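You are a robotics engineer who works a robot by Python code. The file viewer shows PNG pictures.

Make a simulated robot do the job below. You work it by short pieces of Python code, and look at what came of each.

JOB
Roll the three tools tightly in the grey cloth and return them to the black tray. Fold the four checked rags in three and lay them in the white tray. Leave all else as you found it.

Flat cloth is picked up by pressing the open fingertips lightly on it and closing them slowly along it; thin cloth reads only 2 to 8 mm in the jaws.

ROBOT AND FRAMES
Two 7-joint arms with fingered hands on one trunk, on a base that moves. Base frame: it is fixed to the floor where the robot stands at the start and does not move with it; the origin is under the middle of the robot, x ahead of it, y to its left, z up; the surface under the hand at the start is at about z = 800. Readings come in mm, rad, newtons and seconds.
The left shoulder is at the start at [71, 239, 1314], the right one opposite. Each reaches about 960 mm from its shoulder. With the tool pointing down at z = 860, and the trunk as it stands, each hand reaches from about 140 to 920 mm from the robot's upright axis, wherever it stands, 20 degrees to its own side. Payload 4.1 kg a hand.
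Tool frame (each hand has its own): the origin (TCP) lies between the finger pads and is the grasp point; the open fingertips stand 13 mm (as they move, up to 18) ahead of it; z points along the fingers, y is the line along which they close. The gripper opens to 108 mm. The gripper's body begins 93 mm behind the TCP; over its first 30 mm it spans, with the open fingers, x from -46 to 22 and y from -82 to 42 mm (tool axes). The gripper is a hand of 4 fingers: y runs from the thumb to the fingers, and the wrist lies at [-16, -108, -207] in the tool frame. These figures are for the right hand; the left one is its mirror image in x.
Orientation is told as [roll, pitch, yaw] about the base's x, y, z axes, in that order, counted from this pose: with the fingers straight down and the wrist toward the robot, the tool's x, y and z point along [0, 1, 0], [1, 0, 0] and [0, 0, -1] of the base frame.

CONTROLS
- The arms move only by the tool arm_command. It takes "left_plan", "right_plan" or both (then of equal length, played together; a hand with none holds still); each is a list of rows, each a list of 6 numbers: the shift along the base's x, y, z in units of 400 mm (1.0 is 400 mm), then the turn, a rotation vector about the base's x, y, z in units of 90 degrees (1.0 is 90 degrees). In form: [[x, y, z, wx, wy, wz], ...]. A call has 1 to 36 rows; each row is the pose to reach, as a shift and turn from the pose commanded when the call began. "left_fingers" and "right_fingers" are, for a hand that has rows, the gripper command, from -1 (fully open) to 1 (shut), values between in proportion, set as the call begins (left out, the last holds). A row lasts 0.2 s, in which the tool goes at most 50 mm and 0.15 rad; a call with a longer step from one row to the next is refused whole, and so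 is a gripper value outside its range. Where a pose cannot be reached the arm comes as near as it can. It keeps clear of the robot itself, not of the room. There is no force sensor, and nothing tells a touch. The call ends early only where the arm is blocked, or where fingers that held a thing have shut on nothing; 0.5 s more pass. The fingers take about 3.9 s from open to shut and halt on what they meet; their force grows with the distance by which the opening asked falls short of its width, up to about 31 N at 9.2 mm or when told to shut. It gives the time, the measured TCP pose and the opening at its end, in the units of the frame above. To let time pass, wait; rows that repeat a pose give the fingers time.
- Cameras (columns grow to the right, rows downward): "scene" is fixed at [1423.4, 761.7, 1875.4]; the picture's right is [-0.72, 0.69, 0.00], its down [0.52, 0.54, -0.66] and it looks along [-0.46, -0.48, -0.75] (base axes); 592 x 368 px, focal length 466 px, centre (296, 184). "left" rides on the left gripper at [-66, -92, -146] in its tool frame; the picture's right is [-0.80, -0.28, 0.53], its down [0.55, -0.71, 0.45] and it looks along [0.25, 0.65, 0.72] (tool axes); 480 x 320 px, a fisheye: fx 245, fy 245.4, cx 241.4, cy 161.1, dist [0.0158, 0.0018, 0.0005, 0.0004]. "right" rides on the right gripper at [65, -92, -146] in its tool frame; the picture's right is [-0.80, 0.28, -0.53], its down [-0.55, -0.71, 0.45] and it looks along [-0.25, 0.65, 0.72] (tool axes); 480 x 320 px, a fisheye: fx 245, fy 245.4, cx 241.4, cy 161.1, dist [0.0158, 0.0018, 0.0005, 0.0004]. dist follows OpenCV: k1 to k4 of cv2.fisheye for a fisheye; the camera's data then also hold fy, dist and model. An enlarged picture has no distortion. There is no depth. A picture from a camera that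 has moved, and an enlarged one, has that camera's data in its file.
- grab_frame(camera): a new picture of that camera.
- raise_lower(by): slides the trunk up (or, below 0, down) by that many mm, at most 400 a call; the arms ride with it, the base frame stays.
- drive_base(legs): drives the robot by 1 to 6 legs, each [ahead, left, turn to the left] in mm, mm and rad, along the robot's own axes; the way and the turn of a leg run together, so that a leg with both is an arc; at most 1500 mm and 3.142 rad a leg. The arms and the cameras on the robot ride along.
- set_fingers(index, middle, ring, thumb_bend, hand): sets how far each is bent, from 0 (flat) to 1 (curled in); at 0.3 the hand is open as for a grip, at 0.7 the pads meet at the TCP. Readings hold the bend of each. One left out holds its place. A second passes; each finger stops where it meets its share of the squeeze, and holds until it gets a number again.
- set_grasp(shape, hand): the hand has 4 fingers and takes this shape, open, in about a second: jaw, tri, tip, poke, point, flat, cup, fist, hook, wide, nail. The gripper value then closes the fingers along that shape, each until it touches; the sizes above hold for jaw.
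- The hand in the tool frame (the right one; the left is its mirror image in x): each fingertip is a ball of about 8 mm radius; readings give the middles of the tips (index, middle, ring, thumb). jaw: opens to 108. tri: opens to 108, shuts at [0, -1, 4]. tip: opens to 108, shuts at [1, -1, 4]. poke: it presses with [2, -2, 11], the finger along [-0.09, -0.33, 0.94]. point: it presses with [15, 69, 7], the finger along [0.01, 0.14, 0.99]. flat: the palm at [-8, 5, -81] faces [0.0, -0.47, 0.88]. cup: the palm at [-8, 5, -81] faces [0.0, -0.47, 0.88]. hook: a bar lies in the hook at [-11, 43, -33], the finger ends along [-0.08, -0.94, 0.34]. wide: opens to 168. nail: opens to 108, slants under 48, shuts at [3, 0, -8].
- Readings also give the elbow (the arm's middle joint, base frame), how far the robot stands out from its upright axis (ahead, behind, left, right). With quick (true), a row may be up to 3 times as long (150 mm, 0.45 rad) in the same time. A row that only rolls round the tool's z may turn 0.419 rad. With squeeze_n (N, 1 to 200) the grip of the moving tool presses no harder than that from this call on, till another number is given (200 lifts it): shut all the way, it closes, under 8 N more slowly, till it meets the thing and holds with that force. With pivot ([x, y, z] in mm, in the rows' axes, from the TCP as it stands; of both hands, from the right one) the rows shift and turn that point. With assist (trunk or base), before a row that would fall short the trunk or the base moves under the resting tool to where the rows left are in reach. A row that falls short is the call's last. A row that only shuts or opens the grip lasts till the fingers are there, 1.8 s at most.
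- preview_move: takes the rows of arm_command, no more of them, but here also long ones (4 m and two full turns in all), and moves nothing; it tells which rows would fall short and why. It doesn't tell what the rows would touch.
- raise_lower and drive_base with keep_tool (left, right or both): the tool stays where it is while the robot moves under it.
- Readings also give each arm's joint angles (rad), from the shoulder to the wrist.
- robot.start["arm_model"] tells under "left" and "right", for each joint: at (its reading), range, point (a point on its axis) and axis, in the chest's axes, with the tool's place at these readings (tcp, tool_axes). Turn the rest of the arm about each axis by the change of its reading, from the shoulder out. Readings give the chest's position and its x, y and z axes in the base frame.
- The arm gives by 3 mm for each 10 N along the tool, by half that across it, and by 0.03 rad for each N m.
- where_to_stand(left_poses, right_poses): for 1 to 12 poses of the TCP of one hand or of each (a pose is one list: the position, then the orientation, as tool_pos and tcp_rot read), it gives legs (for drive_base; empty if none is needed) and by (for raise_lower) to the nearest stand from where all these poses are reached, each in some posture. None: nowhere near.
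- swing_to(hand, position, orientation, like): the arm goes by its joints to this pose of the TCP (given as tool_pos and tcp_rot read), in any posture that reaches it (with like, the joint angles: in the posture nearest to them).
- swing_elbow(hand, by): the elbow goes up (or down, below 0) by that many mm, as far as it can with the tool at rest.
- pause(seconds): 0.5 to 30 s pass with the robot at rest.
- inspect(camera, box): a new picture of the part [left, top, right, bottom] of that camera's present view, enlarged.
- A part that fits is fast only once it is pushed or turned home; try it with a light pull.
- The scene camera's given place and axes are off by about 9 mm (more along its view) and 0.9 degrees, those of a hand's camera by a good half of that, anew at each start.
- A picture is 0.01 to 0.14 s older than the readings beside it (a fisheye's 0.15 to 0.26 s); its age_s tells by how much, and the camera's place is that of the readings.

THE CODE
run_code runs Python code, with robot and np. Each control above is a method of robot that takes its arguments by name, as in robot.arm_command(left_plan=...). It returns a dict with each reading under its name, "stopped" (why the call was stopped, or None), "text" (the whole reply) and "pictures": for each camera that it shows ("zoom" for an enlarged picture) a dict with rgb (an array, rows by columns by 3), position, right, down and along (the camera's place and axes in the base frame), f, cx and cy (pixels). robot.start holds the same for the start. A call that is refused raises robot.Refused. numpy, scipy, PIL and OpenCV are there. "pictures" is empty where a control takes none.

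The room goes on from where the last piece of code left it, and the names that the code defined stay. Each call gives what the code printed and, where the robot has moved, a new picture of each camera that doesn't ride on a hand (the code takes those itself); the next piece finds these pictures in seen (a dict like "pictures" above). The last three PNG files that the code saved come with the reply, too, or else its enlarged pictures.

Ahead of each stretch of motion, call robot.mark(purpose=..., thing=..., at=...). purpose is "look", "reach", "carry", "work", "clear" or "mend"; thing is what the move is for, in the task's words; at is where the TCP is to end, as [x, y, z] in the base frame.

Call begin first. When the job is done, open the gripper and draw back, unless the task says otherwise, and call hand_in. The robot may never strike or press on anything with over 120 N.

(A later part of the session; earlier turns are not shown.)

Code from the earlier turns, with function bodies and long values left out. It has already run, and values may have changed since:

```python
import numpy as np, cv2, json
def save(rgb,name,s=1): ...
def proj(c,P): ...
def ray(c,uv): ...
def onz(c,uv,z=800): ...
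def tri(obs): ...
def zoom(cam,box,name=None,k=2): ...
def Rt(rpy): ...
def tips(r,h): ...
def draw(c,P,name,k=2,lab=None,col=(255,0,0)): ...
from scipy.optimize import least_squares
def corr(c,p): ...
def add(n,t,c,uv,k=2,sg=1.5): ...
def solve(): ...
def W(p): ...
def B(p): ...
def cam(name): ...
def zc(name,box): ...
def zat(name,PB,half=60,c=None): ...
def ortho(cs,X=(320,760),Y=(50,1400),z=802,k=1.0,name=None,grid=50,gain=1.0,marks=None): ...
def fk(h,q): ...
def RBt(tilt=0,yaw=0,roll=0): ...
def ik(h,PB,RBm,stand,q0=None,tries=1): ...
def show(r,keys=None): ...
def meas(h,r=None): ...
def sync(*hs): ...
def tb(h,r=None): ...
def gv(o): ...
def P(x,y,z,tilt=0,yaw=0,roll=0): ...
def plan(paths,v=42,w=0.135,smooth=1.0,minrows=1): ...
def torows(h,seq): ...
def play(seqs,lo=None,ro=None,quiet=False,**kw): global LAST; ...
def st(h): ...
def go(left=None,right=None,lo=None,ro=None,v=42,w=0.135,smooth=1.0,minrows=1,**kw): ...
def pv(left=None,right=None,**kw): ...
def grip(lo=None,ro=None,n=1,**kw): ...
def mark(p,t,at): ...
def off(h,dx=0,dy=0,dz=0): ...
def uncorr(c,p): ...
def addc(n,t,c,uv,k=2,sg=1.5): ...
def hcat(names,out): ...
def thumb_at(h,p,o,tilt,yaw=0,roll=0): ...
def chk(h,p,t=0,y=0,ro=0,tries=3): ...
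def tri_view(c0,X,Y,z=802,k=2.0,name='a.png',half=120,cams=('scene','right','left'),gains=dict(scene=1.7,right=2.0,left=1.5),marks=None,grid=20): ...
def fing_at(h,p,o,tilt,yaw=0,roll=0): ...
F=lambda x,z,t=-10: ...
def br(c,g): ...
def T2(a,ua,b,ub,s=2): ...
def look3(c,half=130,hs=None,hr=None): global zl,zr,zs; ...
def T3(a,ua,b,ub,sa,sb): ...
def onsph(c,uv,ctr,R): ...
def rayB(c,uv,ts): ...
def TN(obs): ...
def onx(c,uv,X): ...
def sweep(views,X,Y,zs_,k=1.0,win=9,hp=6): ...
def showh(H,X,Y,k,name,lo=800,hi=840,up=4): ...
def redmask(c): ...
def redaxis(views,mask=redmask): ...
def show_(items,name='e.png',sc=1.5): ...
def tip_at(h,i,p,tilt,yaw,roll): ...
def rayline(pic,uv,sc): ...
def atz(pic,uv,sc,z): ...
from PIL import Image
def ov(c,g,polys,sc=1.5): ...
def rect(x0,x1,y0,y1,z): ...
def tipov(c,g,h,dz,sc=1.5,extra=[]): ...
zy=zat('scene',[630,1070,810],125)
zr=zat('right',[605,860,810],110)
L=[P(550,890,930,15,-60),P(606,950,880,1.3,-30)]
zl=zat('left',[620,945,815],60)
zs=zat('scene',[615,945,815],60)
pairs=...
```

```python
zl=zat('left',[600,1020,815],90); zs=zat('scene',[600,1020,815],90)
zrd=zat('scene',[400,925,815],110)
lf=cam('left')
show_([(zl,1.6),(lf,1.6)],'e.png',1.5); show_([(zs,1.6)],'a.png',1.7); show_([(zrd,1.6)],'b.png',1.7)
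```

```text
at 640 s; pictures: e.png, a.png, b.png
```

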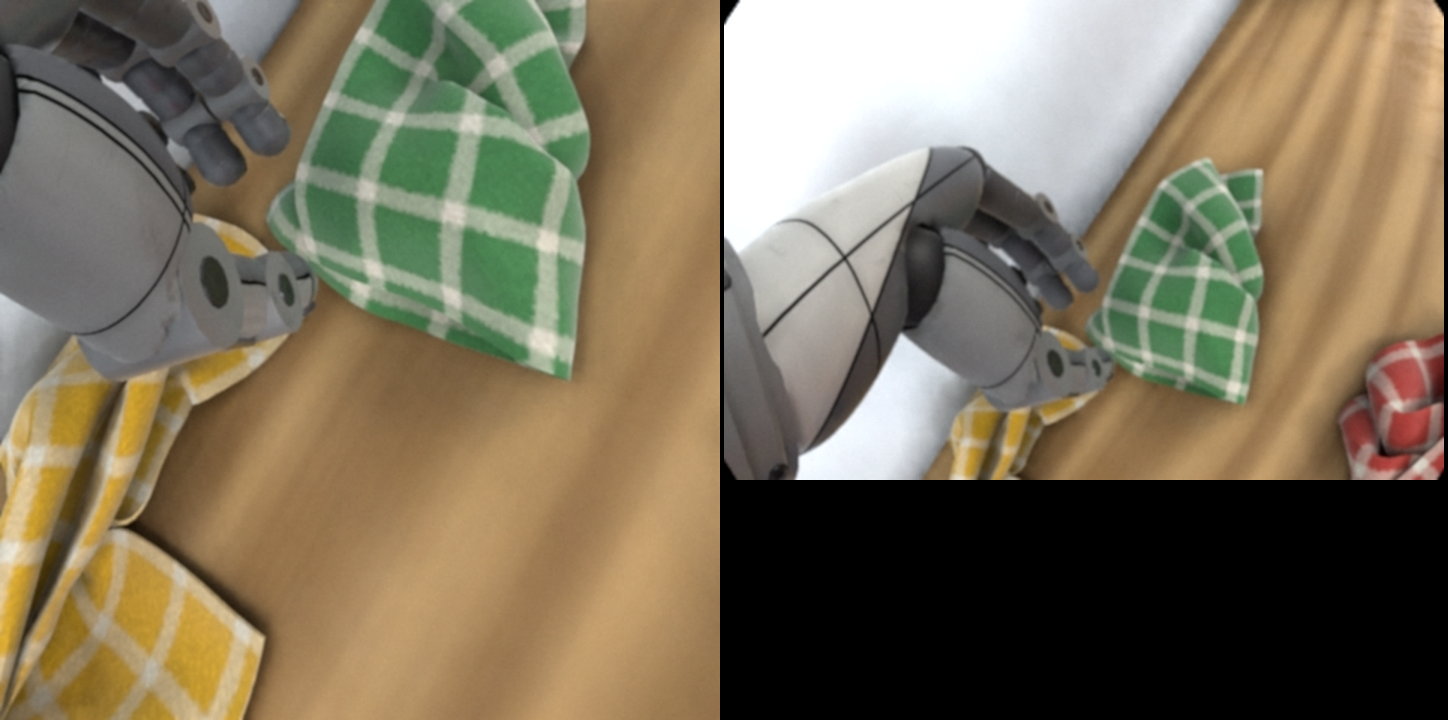

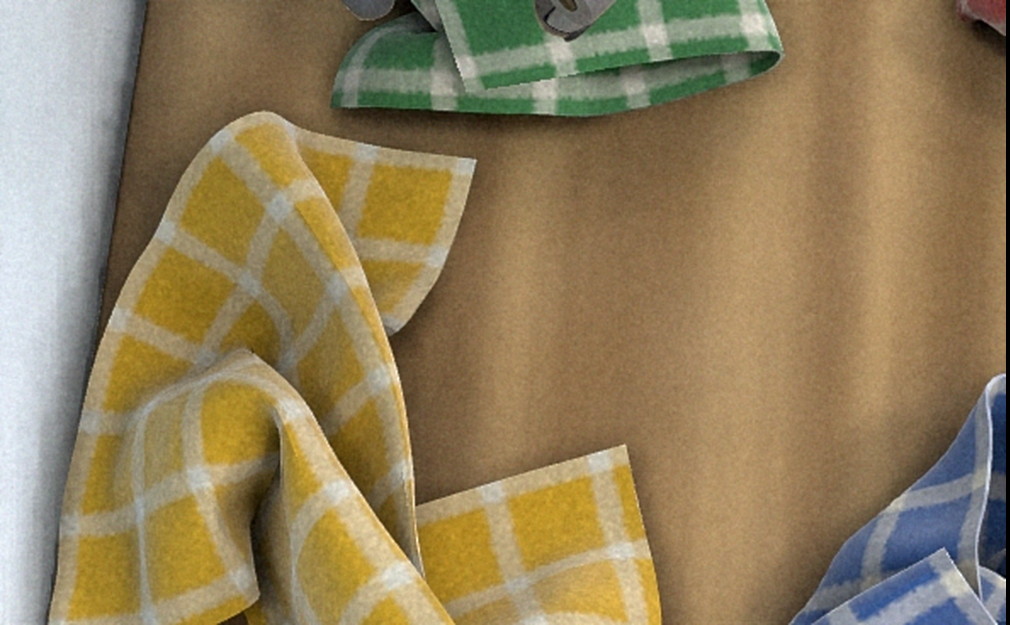

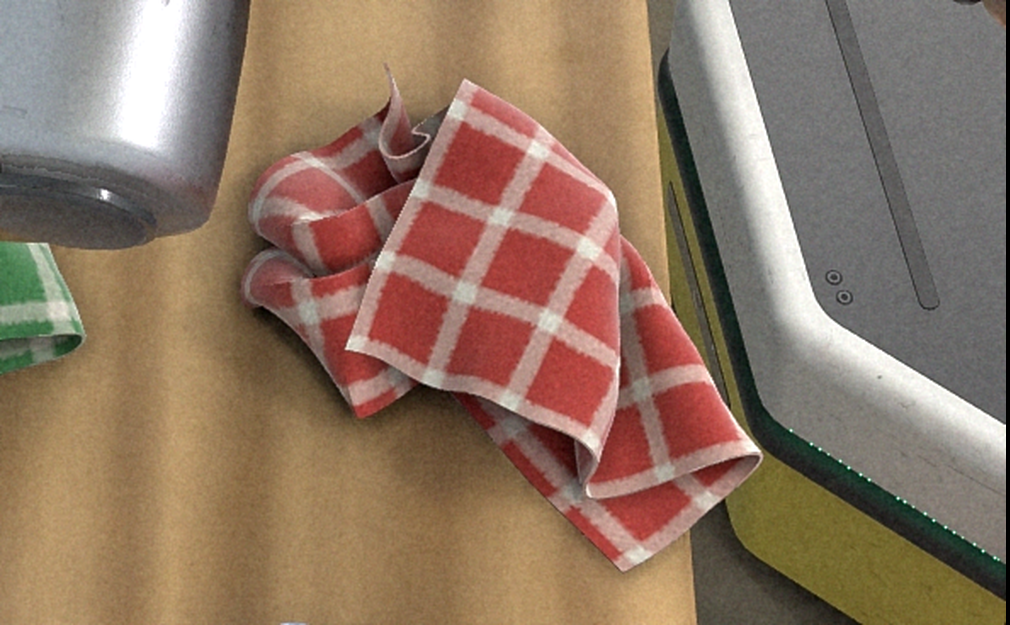

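```python
print('E',T3(zl,(265,635),zs,(626,445),1.5,1.7))
print('cross1',T3(zl,(183,578),zs,(491,492),1.5,1.7))
print('cross in',T3(zl,(150,670),zs,(515,585),1.5,1.7))
print('edge y',T3(zl,(240,705),zs,(630,550),1.5,1.7))
print('cross c',T3(zl,(248,632),zs,(600,460),1.5,1.7))
for y in (30,45,60): chk('left',(578,1075,812),1.3,y,0)
for y in (-35,-45): chk('left',(578,1075,812),1.3,y,0)
```

```text
E (array([ 569.3, 1059.2,  808.9]), 0.9)
cross1 (array([ 604. , 1072.9,  807.4]), 0.2)
cross in (array([ 595.9, 1098.5,  808. ]), 0.4)
edge y (array([ 568. , 1084. ,  798.6]), 1.7)
cross c (array([ 575.3, 1063.5,  808.1]), 0.1)
   left (578, 1075, 812) 1.3 30 0 [ 0.42  0.61 -0.47  1.    0.31 -0.69  0.76] err 0.1 margin 0.96 elbow [ 161.  939. 1115.] wrist [ 472. 1033. 1016.]
   left (578, 1075, 812) 1.3 45 0 [ 0.45  0.6  -0.55  0.97  0.15 -0.82  1.15] err 0.1 margin 0.94 elbow [ 171.  933. 1116.] wrist [ 487. 1007. 1016.]
   left (578, 1075, 812) 1.3 60 0 [ 0.51  0.61 -0.71  0.93  0.15 -0.96  1.49] err 0.1 margin 0.90 elbow [ 192.  933. 1129.] wrist [ 508.  985. 1016.]
   left (578, 1075, 812) 1.3 -35 0 [ 0.77  0.63 -0.39  0.37  1.59 -0.96 -1.44] err 15.2 margin 0.33 elbow [ 267.  942. 1202.] wrist [ 483. 1140. 1024.]
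   left (578, 1075, 812) 1.3 -45 0 [ 0.78  0.64 -0.38  0.36  1.58 -1.06 -1.58] err 29.0 margin 0.33 elbow [ 269.  942. 1206.] wrist [ 487. 1142. 1030.]
at 640 s; pictures: none, as the robot has not moved
```

```python
for y in (-12,-18,-24): chk('left',(578,1078,811),1.3,y,0)
L=[P(592,1020,885,1.3,-22),P(578,1078,850,1.3,-15)]
pv(left=L+[P(578,1078,811,1.3,-15)])
mark('reach','yellow rag',[578,1078,811])
go(left=L,lo=24,v=30)
zl=zat('left',[578,1075,812],50); zs=zat('scene',[578,1075,812],50)
Image.fromarray(tipov(zl,1.6,'left',42)).save('e.png'); Image.fromarray(tipov(zs,1.6,'left',42)).save('a.png')
```

```text
left (578, 1078, 811) 1.3 -12 0 [ 0.63  0.79 -0.8   0.79  1.62 -0.55 -0.69] err 0.1 margin 0.76 elbow [ 206.  984. 1190.] wrist [ 471. 1117. 1015.]
   left (578, 1078, 811) 1.3 -18 0 [ 0.67  0.74 -0.68  0.65  1.7  -0.68 -0.96] err 0.1 margin 0.61 elbow [ 225.  970. 1190.] wrist [ 476. 1128. 1015.]
   left (578, 1078, 811) 1.3 -24 0 [ 0.75  0.64 -0.47  0.39  1.65 -0.84 -1.27] err 2.0 margin 0.35 elbow [ 262.  943. 1198.] wrist [ 480. 1137. 1016.]
every row is in reach
left fingertips at the last pose, as now bent (base frame): [[1175.0, 329.0, 807.0], [1192.0, 338.0, 807.0], [1207.0, 348.0, 812.0], [1161.0, 374.0, 807.0]]
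t642.0 left [ 578.7 1078.5  850.2] err [0.7 0.5 0.2] tilt 1.2 yaw -14.8 roll -0.1 open 24.9 tips [[595.4, 1064.5, 847.0], [599.7, 1082.5, 846.9], [604.8, 1101.0, 850.9], [558.3, 1085.0, 847.1]]
at 642 s; pictures: scene, e.png, a.png
```

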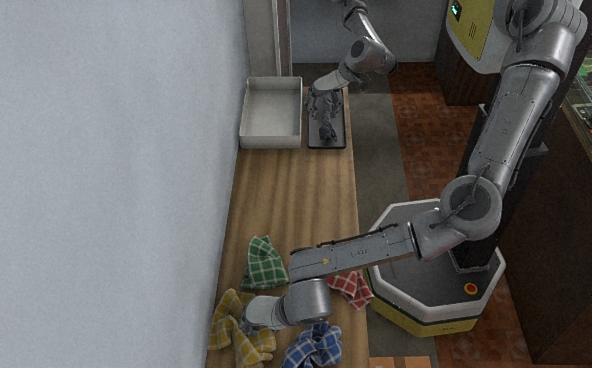

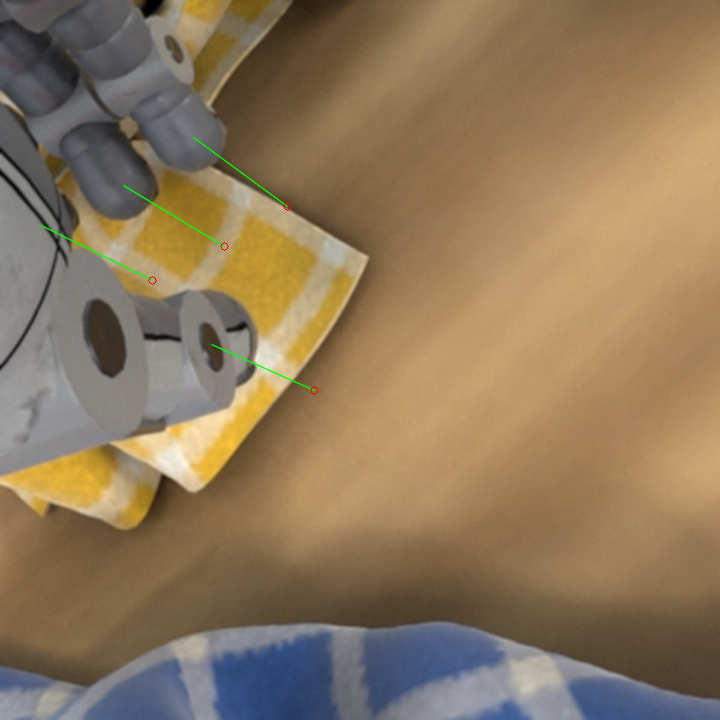

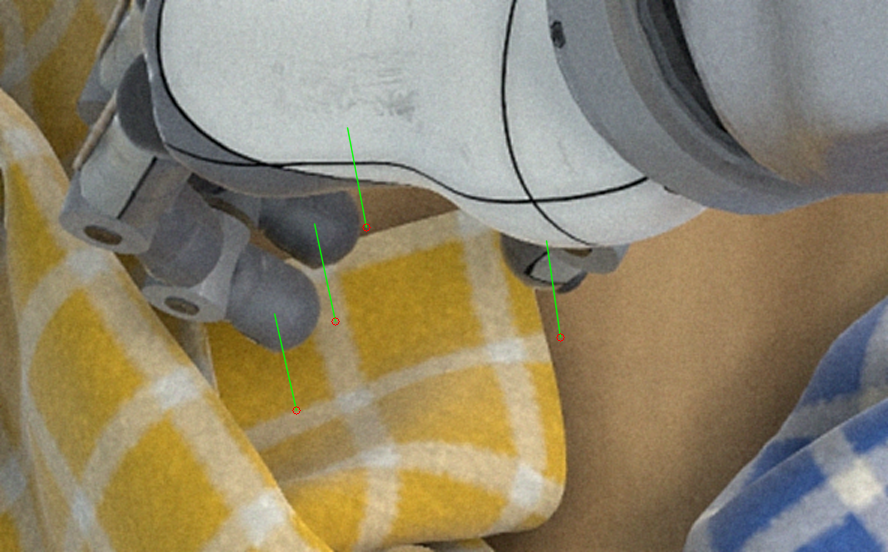

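```python
mark('reach','yellow rag',[584,1075,811])
go(left=[P(584,1075,826,1.3,-15),P(584,1075,811,1.3,-15)],v=12)
grip(lo=0,n=6,squeeze_n=11)
mark('carry','yellow rag',[582,1072,860])
go(left=[P(584,1075,828,1.3,-15),P(582,1072,860,1.3,-15)],v=14)
zl=zat('left',[582,1075,845],55); zs=zat('scene',[590,1085,835],70)
show_([(zl,1.6)],'e.png',1.5); show_([(zs,1.6)],'a.png',1.5)
```

```text
t643.4 left [ 585.1 1075.7  813.7] err [1.1 0.7 2.7] tilt 1.2 yaw -14.8 roll -0.1 open 25.2 tips [[601.7, 1061.7, 810.5], [606.1, 1079.7, 810.4], [611.2, 1098.2, 814.4], [564.7, 1082.2, 810.6]]
t646.5 left [ 585.4 1075.6  813.7] err [1.4 0.6 2.7] tilt 1.2 yaw -14.8 roll -0.1 open 0.0 tips [[585.4, 1065.5, 809.3], [586.8, 1086.0, 809.5], [591.9, 1101.5, 813.2], [580.8, 1075.1, 809.2]]
t648.0 left [ 582.2 1072.   859.7] err [ 0.2 -0.  -0.3] tilt 1.2 yaw -14.8 roll -0.2 open 0.0 tips [[581.9, 1062.2, 855.0], [588.2, 1080.6, 856.0], [592.7, 1096.5, 859.6], [575.0, 1073.5, 855.8]]
at 648 s; pictures: scene, e.png, a.png
```

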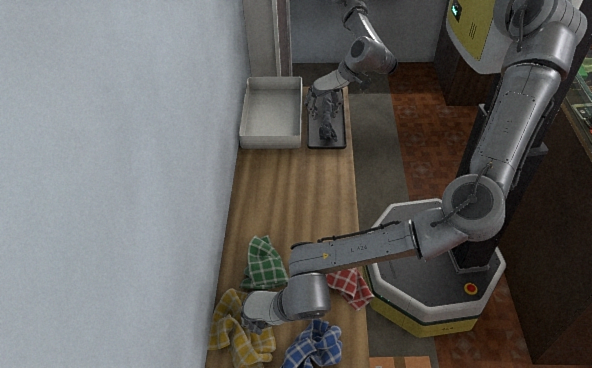

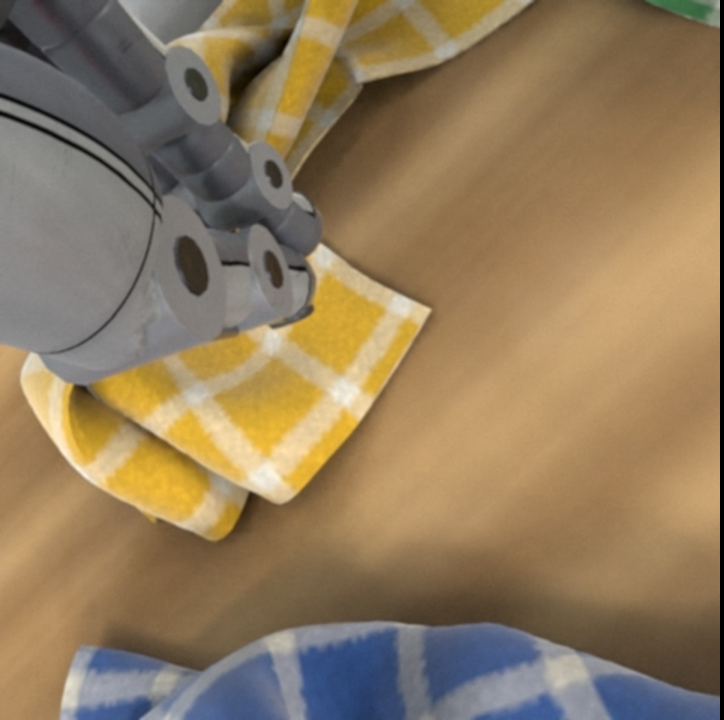

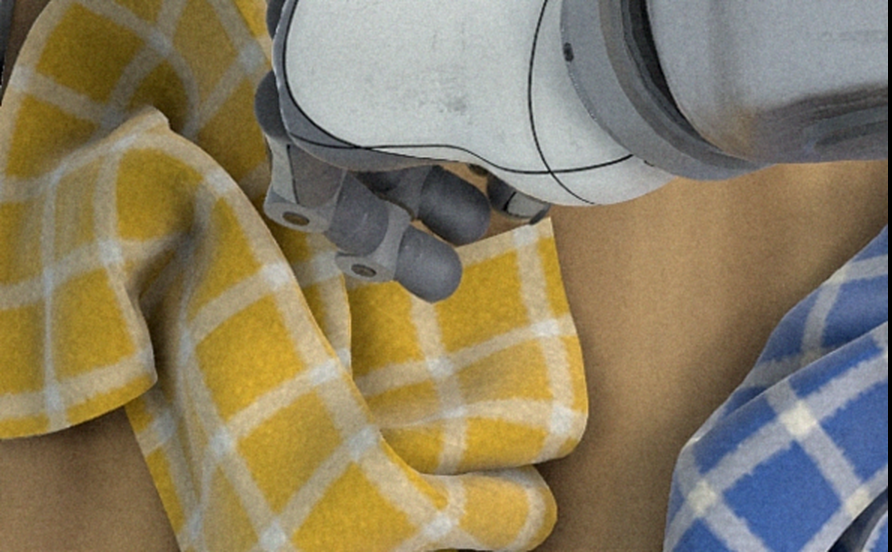

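```python
print('E',T3(zl,(432,310),zs,(552,218),1.5,1.5))
print('c1',T3(zl,(347,396),zs,(545,328),1.5,1.5))
print('c2',T3(zl,(272,340),zs,(436,368),1.5,1.5))
print('c3',T3(zl,(268,475),zs,(565,418),1.5,1.5))
print('c4',T3(zl,(195,393),zs,(452,415),1.5,1.5))
```

```text
E (array([ 569.7, 1058.1,  804. ]), 0.6)
c1 (array([ 568.8, 1089. ,  806.1]), 0.2)
c2 (array([ 596.5, 1099. ,  804.4]), 0.5)
c3 (array([ 562.7, 1115.1,  815. ]), 1.3)
c4 (array([ 589.5, 1118.5,  823.4]), 0.7)
at 648 s; pictures: none, as the robot has not moved
```

```python
zl=zat('left',[635,990,815],55); zs=zat('scene',[640,990,815],55)
zl2=zat('left',[590,1140,820],60); zs2=zat('scene',[600,1125,825],60)
show_([(zl,1.6),(zl2,1.6)],'e.png',1.5); show_([(zs,1.6)],'a.png',1.5); show_([(zs2,1.6)],'b.png',1.5)
```

```text
at 651 s; pictures: e.png, a.png, b.png
```

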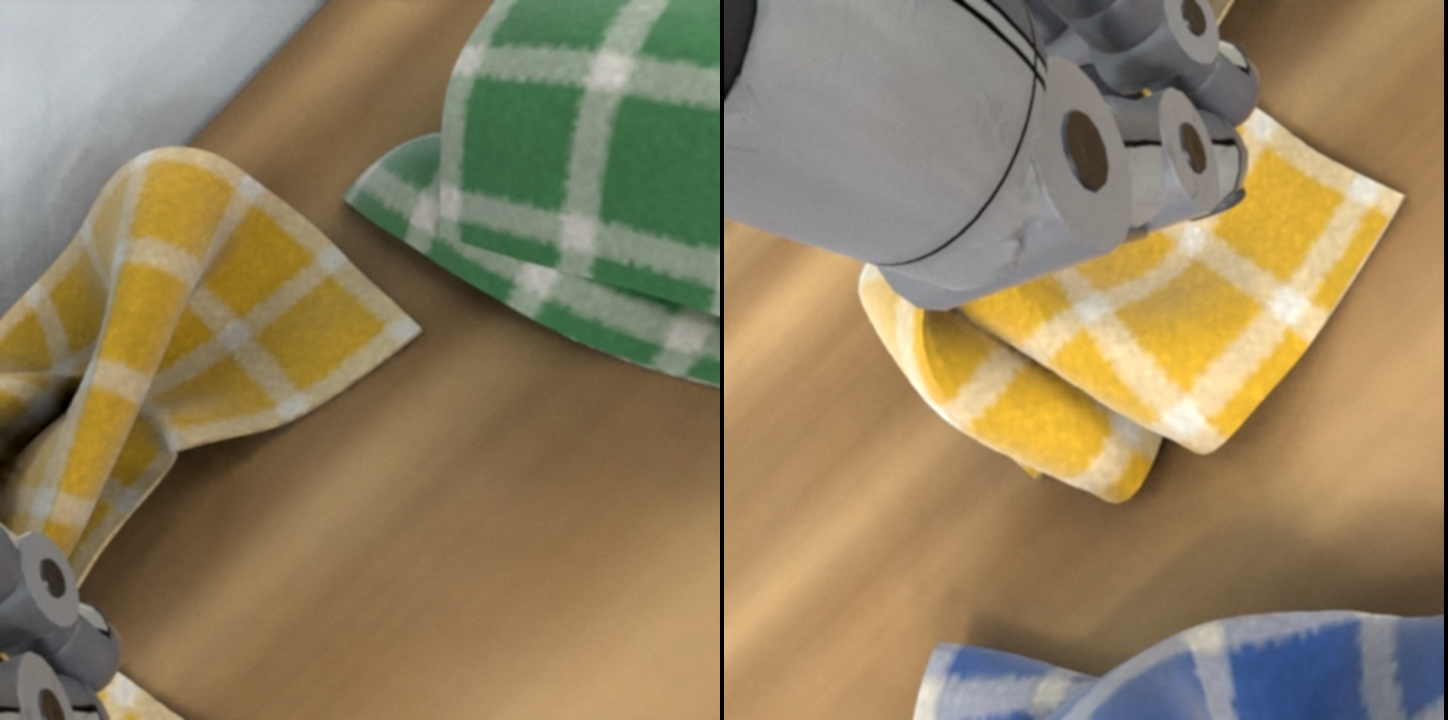

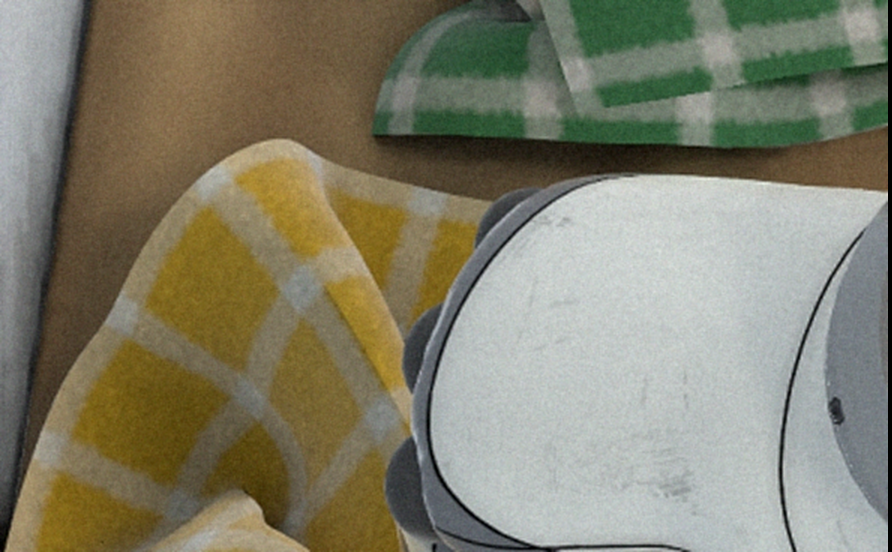

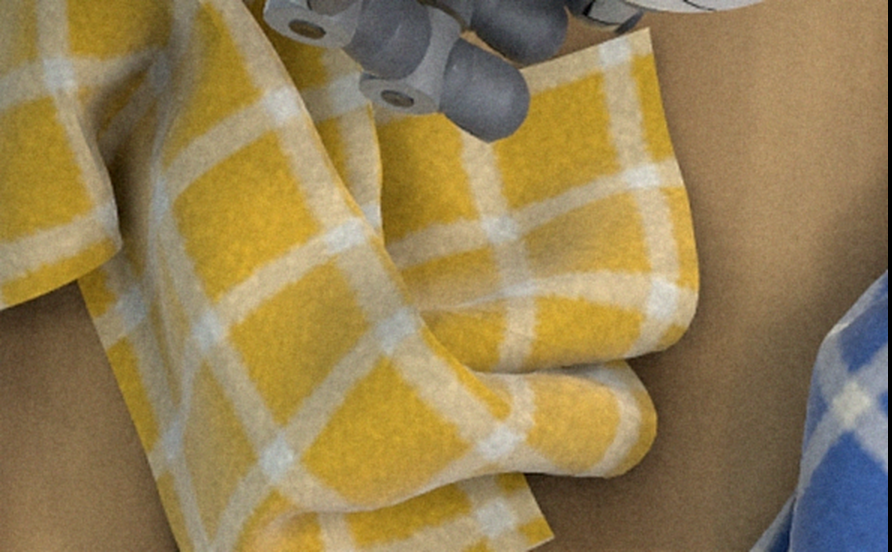

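```python
print('G',T3(zl,(421,329),zy,(703,101),1.5,2))
print('fold end',T3(zl2,(1210-724,450),zs2,(690,325),1.5,1.5))
print('tube end',T3(zl2,(1125-724,498),zs2,(650,450),1.5,1.5))
print('tube x',T3(zl2,(965-724,410),zs2,(500,440),1.5,1.5))
L=[P(576,1090,880,1.3,35),P(574,1114,860,1.3,82)]
pv(left=L+[P(574,1114,814,1.3,82)])
mark('reach','yellow rag',[574,1114,814])
go(left=L,lo=28,v=36)
zl=zat('left',[575,1118,818],50); zs=zat('scene',[578,1118,818],50)
Image.fromarray(tipov(zl,1.6,'left',46)).save('e.png'); Image.fromarray(tipov(zs,1.6,'left',46)).save('a.png')
```

```text
G (array([617.4, 972.2, 803.8]), 0.2)
fold end (array([ 558.8, 1117.3,  807.1]), 0.9)
tube end (array([ 565.2, 1139.5,  803.5]), 1.0)
tube x (array([ 589.3, 1148.4,  829.8]), 0.2)
every row is in reach
left fingertips at the last pose, as now bent (base frame): [[1201.0, 376.0, 810.0], [1190.0, 392.0, 810.0], [1181.0, 406.0, 814.0], [1188.0, 376.0, 811.0]]
t654.6 left [ 574.7 1115.   859.7] err [ 0.7  1.  -0.3] tilt 1.2 yaw 82.2 roll 0.0 open 30.3 tips [[585.6, 1136.3, 856.2], [567.3, 1137.9, 856.3], [549.8, 1140.2, 859.9], [570.6, 1092.3, 855.8]]
at 655 s; pictures: scene, e.png, a.png
```

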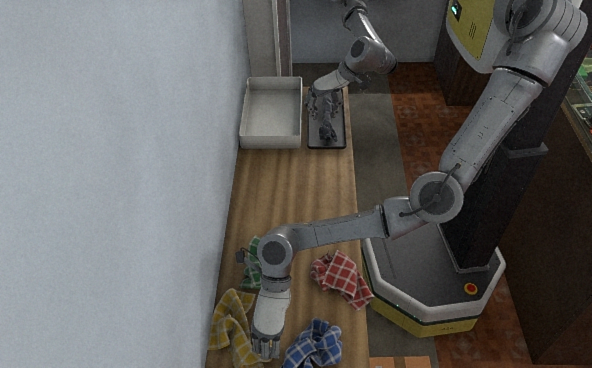

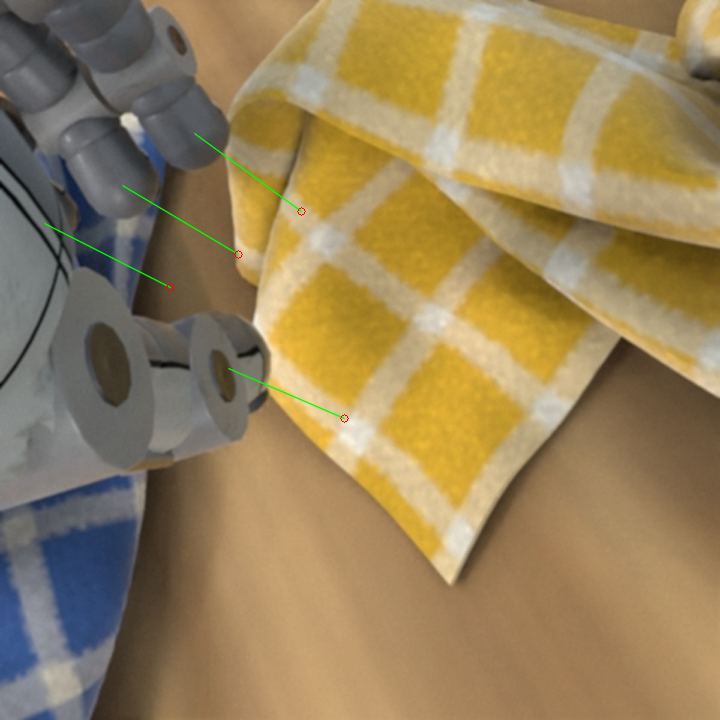

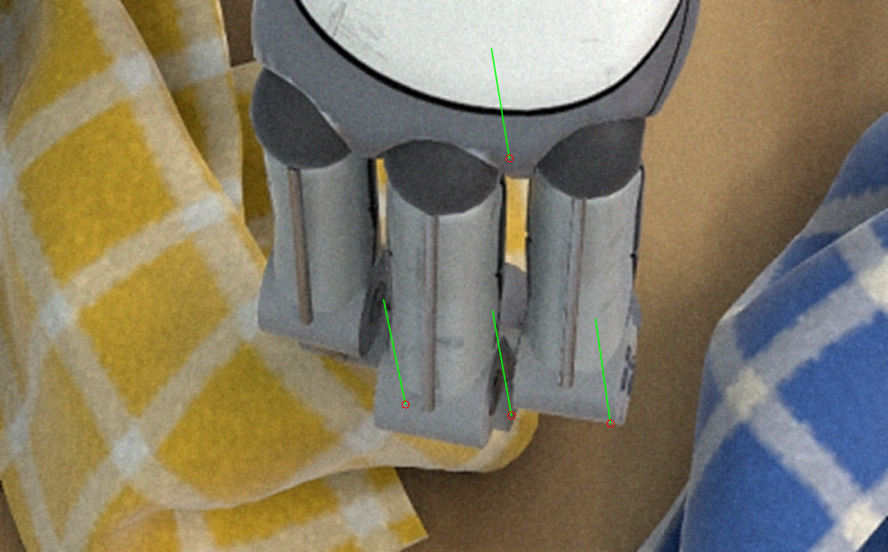

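```python
go(left=[P(578,1114,835,1.3,82),P(578,1114,813,1.3,82)],v=14)
grip(lo=0,n=6,squeeze_n=12)
mark('carry','yellow rag',[590,1105,880])
go(left=[P(580,1113,835,1.3,82),P(590,1105,885,1.3,82)],v=18)
zl=zat('left',[595,1100,850],90); zs=zat('scene',[610,1080,835],110)
show_([(zl,1.6)],'e.png',1.5); show_([(zs,1.6)],'a.png',1.5)
```

```text
t656.1 left [ 578.8 1115.2  813.8] err [0.8 1.2 0.8] tilt 1.3 yaw 82.2 roll 0.0 open 29.4 tips [[589.5, 1135.1, 810.3], [571.5, 1136.6, 810.4], [553.5, 1137.2, 814.0], [574.8, 1095.9, 811.6]]
t657.9 left [ 578.7 1115.1  813.7] err [0.7 1.1 0.7] tilt 1.3 yaw 82.2 roll 0.0 open 10.5 tips [[587.8, 1124.2, 810.7], [570.8, 1126.1, 810.6], [552.2, 1126.9, 814.0], [580.4, 1109.9, 814.0]]
t659.6 left [ 590.2 1105.7  884.6] err [ 0.2  0.7 -0.4] tilt 1.3 yaw 82.1 roll 0.1 open 3.6 tips [[600.6, 1114.8, 880.0], [582.2, 1115.6, 880.2], [563.7, 1114.5, 885.2], [591.6, 1100.5, 883.2]]
at 660 s; pictures: scene, e.png, a.png
```

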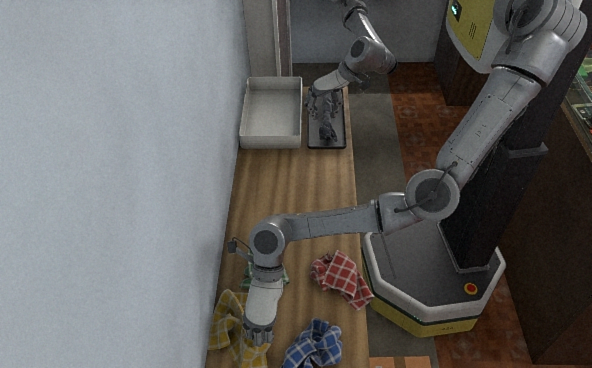

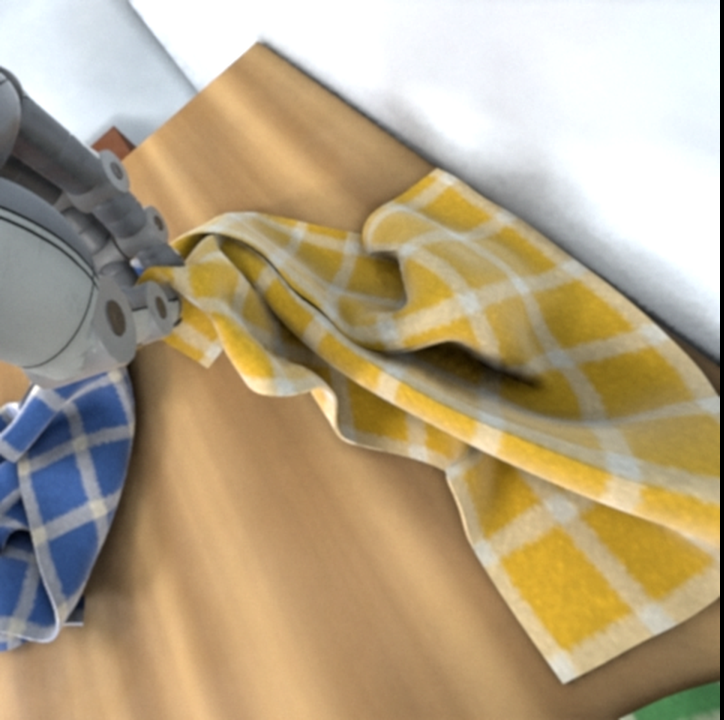

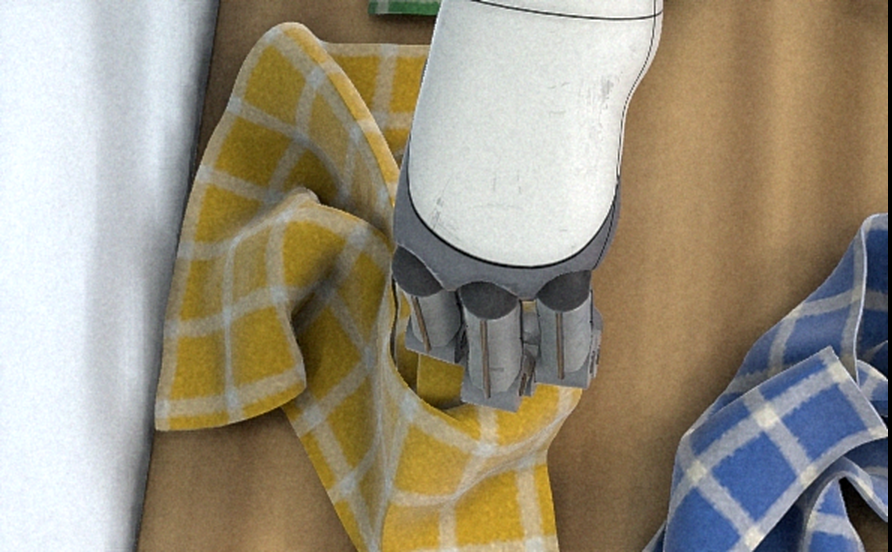

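```python
L=[P(600,1085,980,1.3,70),P(590,1060,1100,5,50),P(570,980,1165,10,20),P(540,820,1175,15,-15),P(530,720,1175,20,-40)]
R=[P(450,450,970,5,5),P(460,470,1000,10,10)]
pv(left=L)
mark('carry','yellow rag',[530,720,1175])
go(left=L,v=38)
robot.pause(seconds=1.0)
zs=zat('scene',[530,720,1030],200); zr=zat('right',[530,720,1020],190); zl=zat('left',[530,720,1000],130)
show_([(zl,1.6),(zr,2.0)],'e.png',1.7); show_([(zs,1.6)],'a.png',2)
```

```text
every row is in reach
left fingertips at the last pose, as now bent (base frame): [[876.0, 121.0, 1174.0], [895.0, 125.0, 1174.0], [911.0, 133.0, 1176.0], [882.0, 138.0, 1171.0]]
t664.8 left [ 530.9  720.4 1174.7] err [ 0.9  0.4 -0.3] tilt 20.3 yaw -39.4 roll -0.0 open 2.1 tips [[531.8, 706.9, 1174.4], [542.9, 723.0, 1173.4], [550.6, 739.8, 1175.3], [526.3, 721.5, 1171.7]]
at 666 s; pictures: scene, e.png, a.png
```

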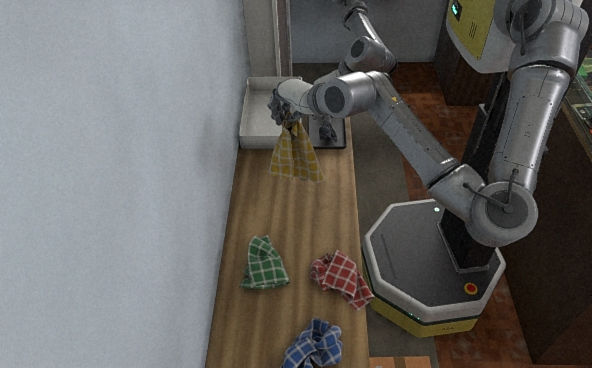

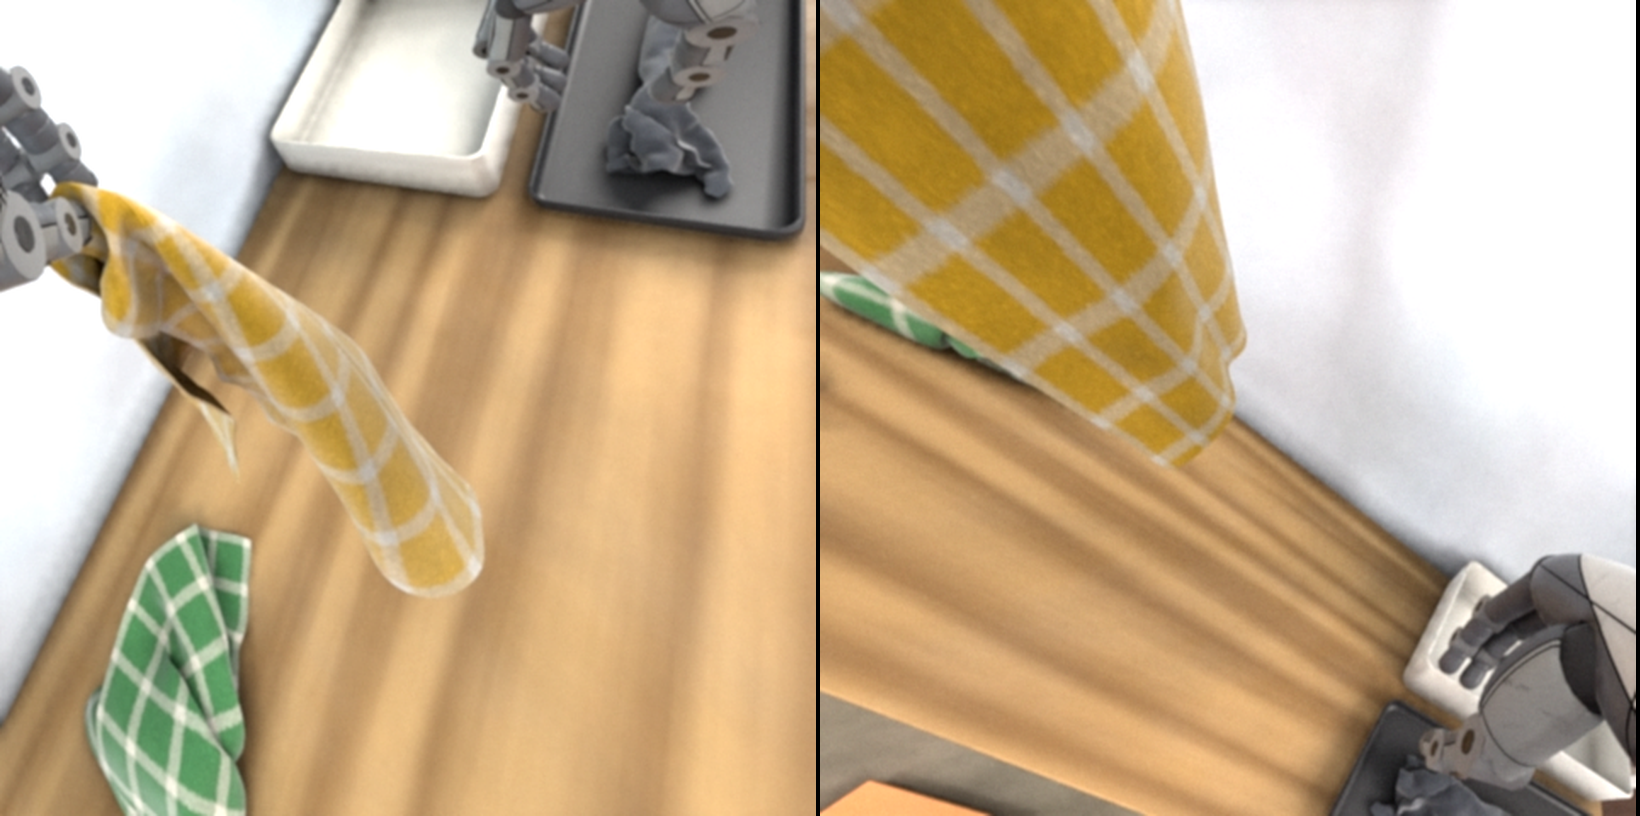

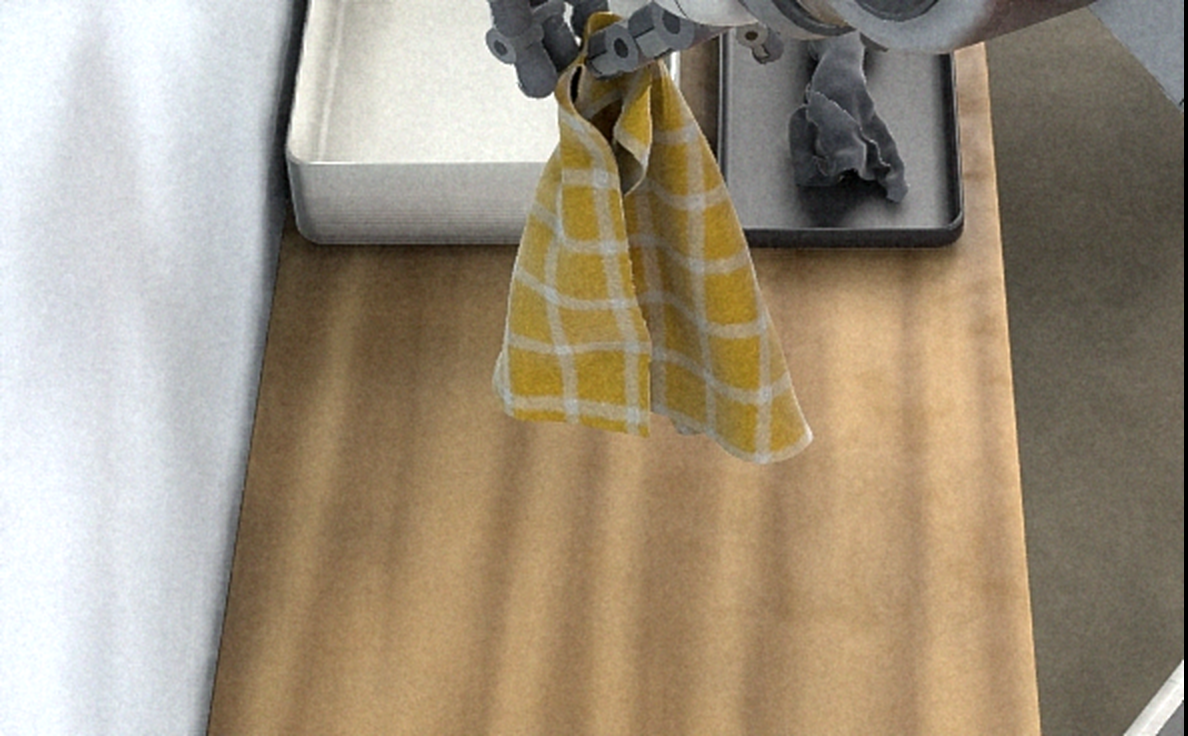

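```python
zs1=zat('scene',[530,740,1010],110); zl1=zat('left',[530,750,1010],80)
show_([(zl1,1.6)],'e.png',1.7); show_([(zs1,1.6)],'a.png',2)
print(T3(zl,(237,478),zs,(648,435),1.7,2),T3(zl,(230,413),zs,(648,435),1.7,2),T3(zl,(230,413),zs,(625,195),1.7,2))
print(T3(zl,(445,595),zs,(810,440),1.7,2),T3(zr,(1170-820,467),zs,(810,440),1.7,2))
```

```text
(array([ 516.7,  758.5, 1009.6]), 3.5) (array([ 525.7,  740.8, 1001.4]), 14.8) (array([ 506.3,  732.4, 1098.1]), 18.9)
(array([446.9, 744.7, 987.9]), 1.7) (array([467.5, 658.7, 912. ]), 24.6)
at 666 s; pictures: e.png, a.png
```

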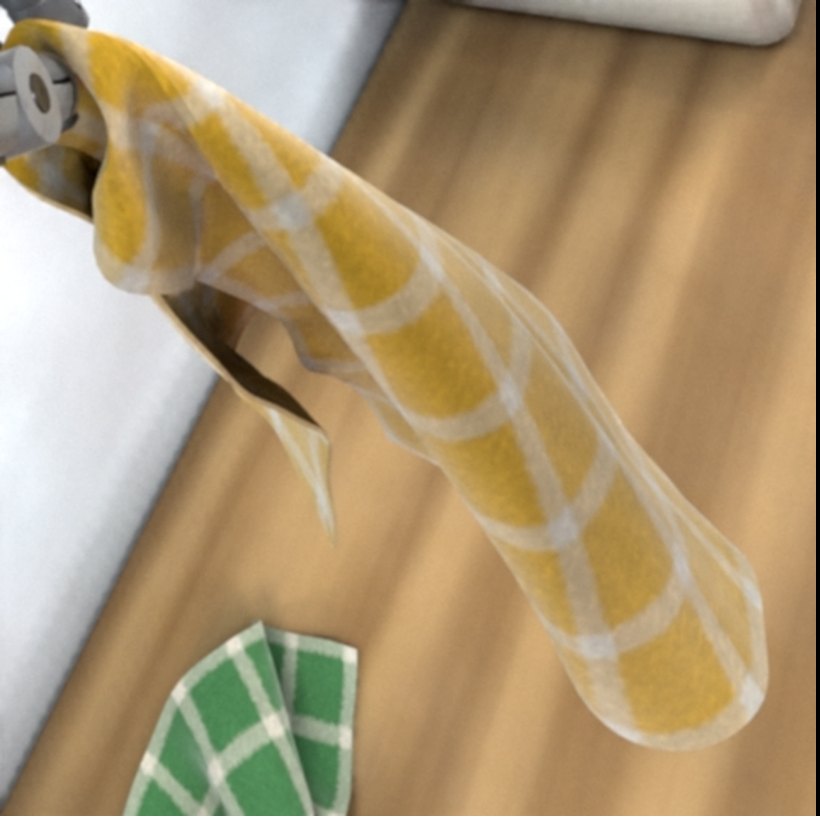

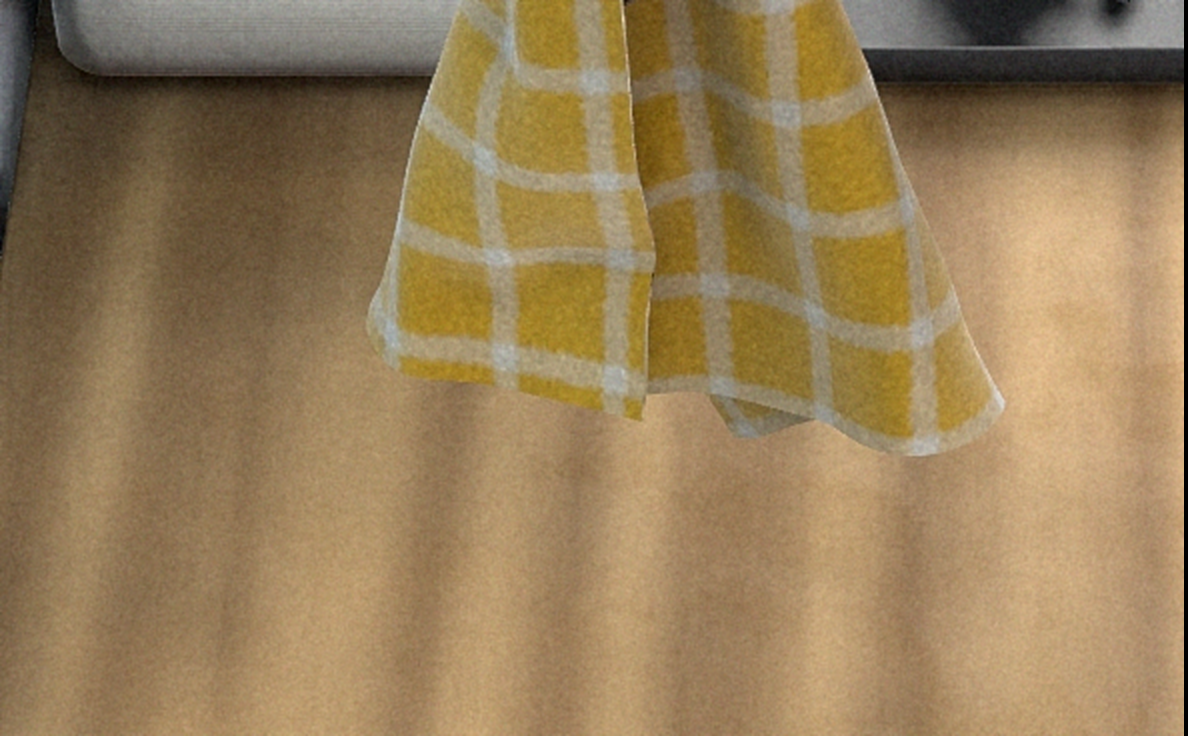

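```python
c=T3(zr,(1170-820,467),zs1,(748,438),1.7,2); print(c)
zr1=zat('right',c[0]+np.array([0,0,25]),60); zs2=zat('scene',c[0],40)
show_([(zr1,2.0)],'e.png',1.7); show_([(zs2,1.8)],'a.png',1.5)
```

```text
(array([504.1, 668. , 898.3]), 2.2)
at 666 s; pictures: e.png, a.png
```

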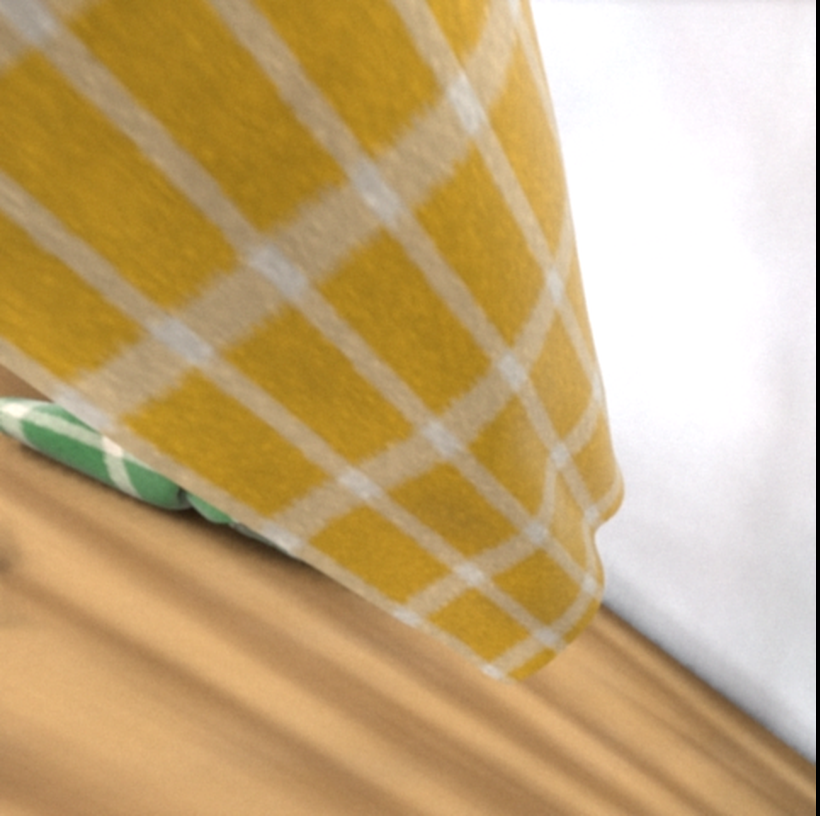

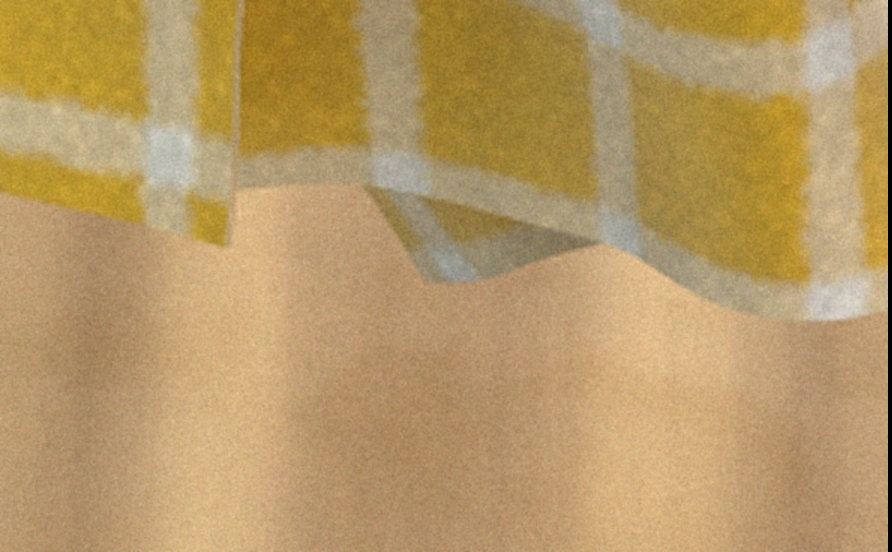

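```python
def gridfit(pic,sc,G,anchor=None,pitch=29.4,d0=None,tries=12,seed=0):
    keys=list(G); rays={k:rayline(pic,G[k],sc) for k in keys}
    o=rays[keys[0]][0]
    if d0 is None: d0=np.linalg.norm(anchor[1]-o)
    idx={k:i for i,k in enumerate(keys)}
    def pts(d): return {k:rays[k][0]+rays[k][1]*d[idx[k]] for k in keys}
    def res(d):
        p=pts(d); r=[]
        for (i,j) in keys:
            for (a,b,w) in ((1,0,1),(0,1,1),(1,1,.6),(1,-1,.6)):
                k=(i+a,j+b)
                if k in p: r.append(w*(np.linalg.norm(p[k]-p[(i,j)])-pitch*np.hypot(a,b)))
            for (a,b) in ((1,0),(0,1)):
                k1,k2=(i+a,j+b),(i-a,j-b)
                if k1 in p and k2 in p: r+=list(0.08*(p[k1]+p[k2]-2*p[(i,j)]))
        if anchor is not None: r.append(0.5*(np.linalg.norm(p[anchor[0]]-o)-d0))
        return np.array(r)
    rng=np.random.default_rng(seed); out=[]
    for t in range(tries):
        g=rng.normal(size=2)*15
        x0=np.array([d0+g[0]*k[0]+g[1]*k[1] for k in keys])
        s=least_squares(res,x0); out.append((s.cost,s.x))
    out.sort(key=lambda a:a[0]); res_=[]
    for cst,x in out:
        if all(np.abs(x-y).max()>5 for _,y in res_): res_.append((cst,x))
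    return [(round(cst,1),pts(x)) for cst,x in res_[:3]]
G={(0,0):(492,668),(1,0):(405,612),(2,0):(283,540),(3,0):(80,408),(0,1):(550,637),(1,1):(470,573),(2,1):(358,483),(3,1):(182,343),(0,2):(590,585),(1,2):(540,533),(2,2):(440,435),(3,2):(275,268)}
for cst,p in gridfit(zr1,1.7,G,((0,0),np.array([500,670,902.])))[:2]:
    print(cst,{k:v.round().tolist() for k,v in p.items()})
print(T3(zr1,(492,668),zs2,(458,268),1.7,1.5),T3(zr1,(515,682),zs2,(428,282),1.7,1.5))
```

```text
3.1 {(0, 0): [502.0, 671.0, 905.0], (1, 0): [484.0, 683.0, 925.0], (2, 0): [464.0, 692.0, 944.0], (3, 0): [447.0, 706.0, 964.0], (0, 1): [517.0, 658.0, 926.0], (1, 1): [499.0, 670.0, 946.0], (2, 1): [481.0, 682.0, 966.0], (3, 1): [463.0, 694.0, 985.0], (0, 2): [537.0, 656.0, 947.0], (1, 2): [516.0, 657.0, 967.0], (2, 2): [496.0, 668.0, 987.0], (3, 2): [479.0, 682.0, 1007.0]}
51.6 {(0, 0): [502.0, 671.0, 905.0], (1, 0): [486.0, 685.0, 922.0], (2, 0): [467.0, 696.0, 941.0], (3, 0): [450.0, 712.0, 960.0], (0, 1): [514.0, 654.0, 930.0], (1, 1): [503.0, 674.0, 943.0], (2, 1): [486.0, 688.0, 962.0], (3, 1): [469.0, 703.0, 981.0], (0, 2): [520.0, 642.0, 959.0], (1, 2): [527.0, 668.0, 959.0], (2, 2): [508.0, 681.0, 979.0], (3, 2): [492.0, 700.0, 999.0]}
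(array([502.2, 672. , 903.9]), 0.5) (array([506.8, 668.1, 897.9]), 1.5)
at 666 s; pictures: none, as the robot has not moved
```

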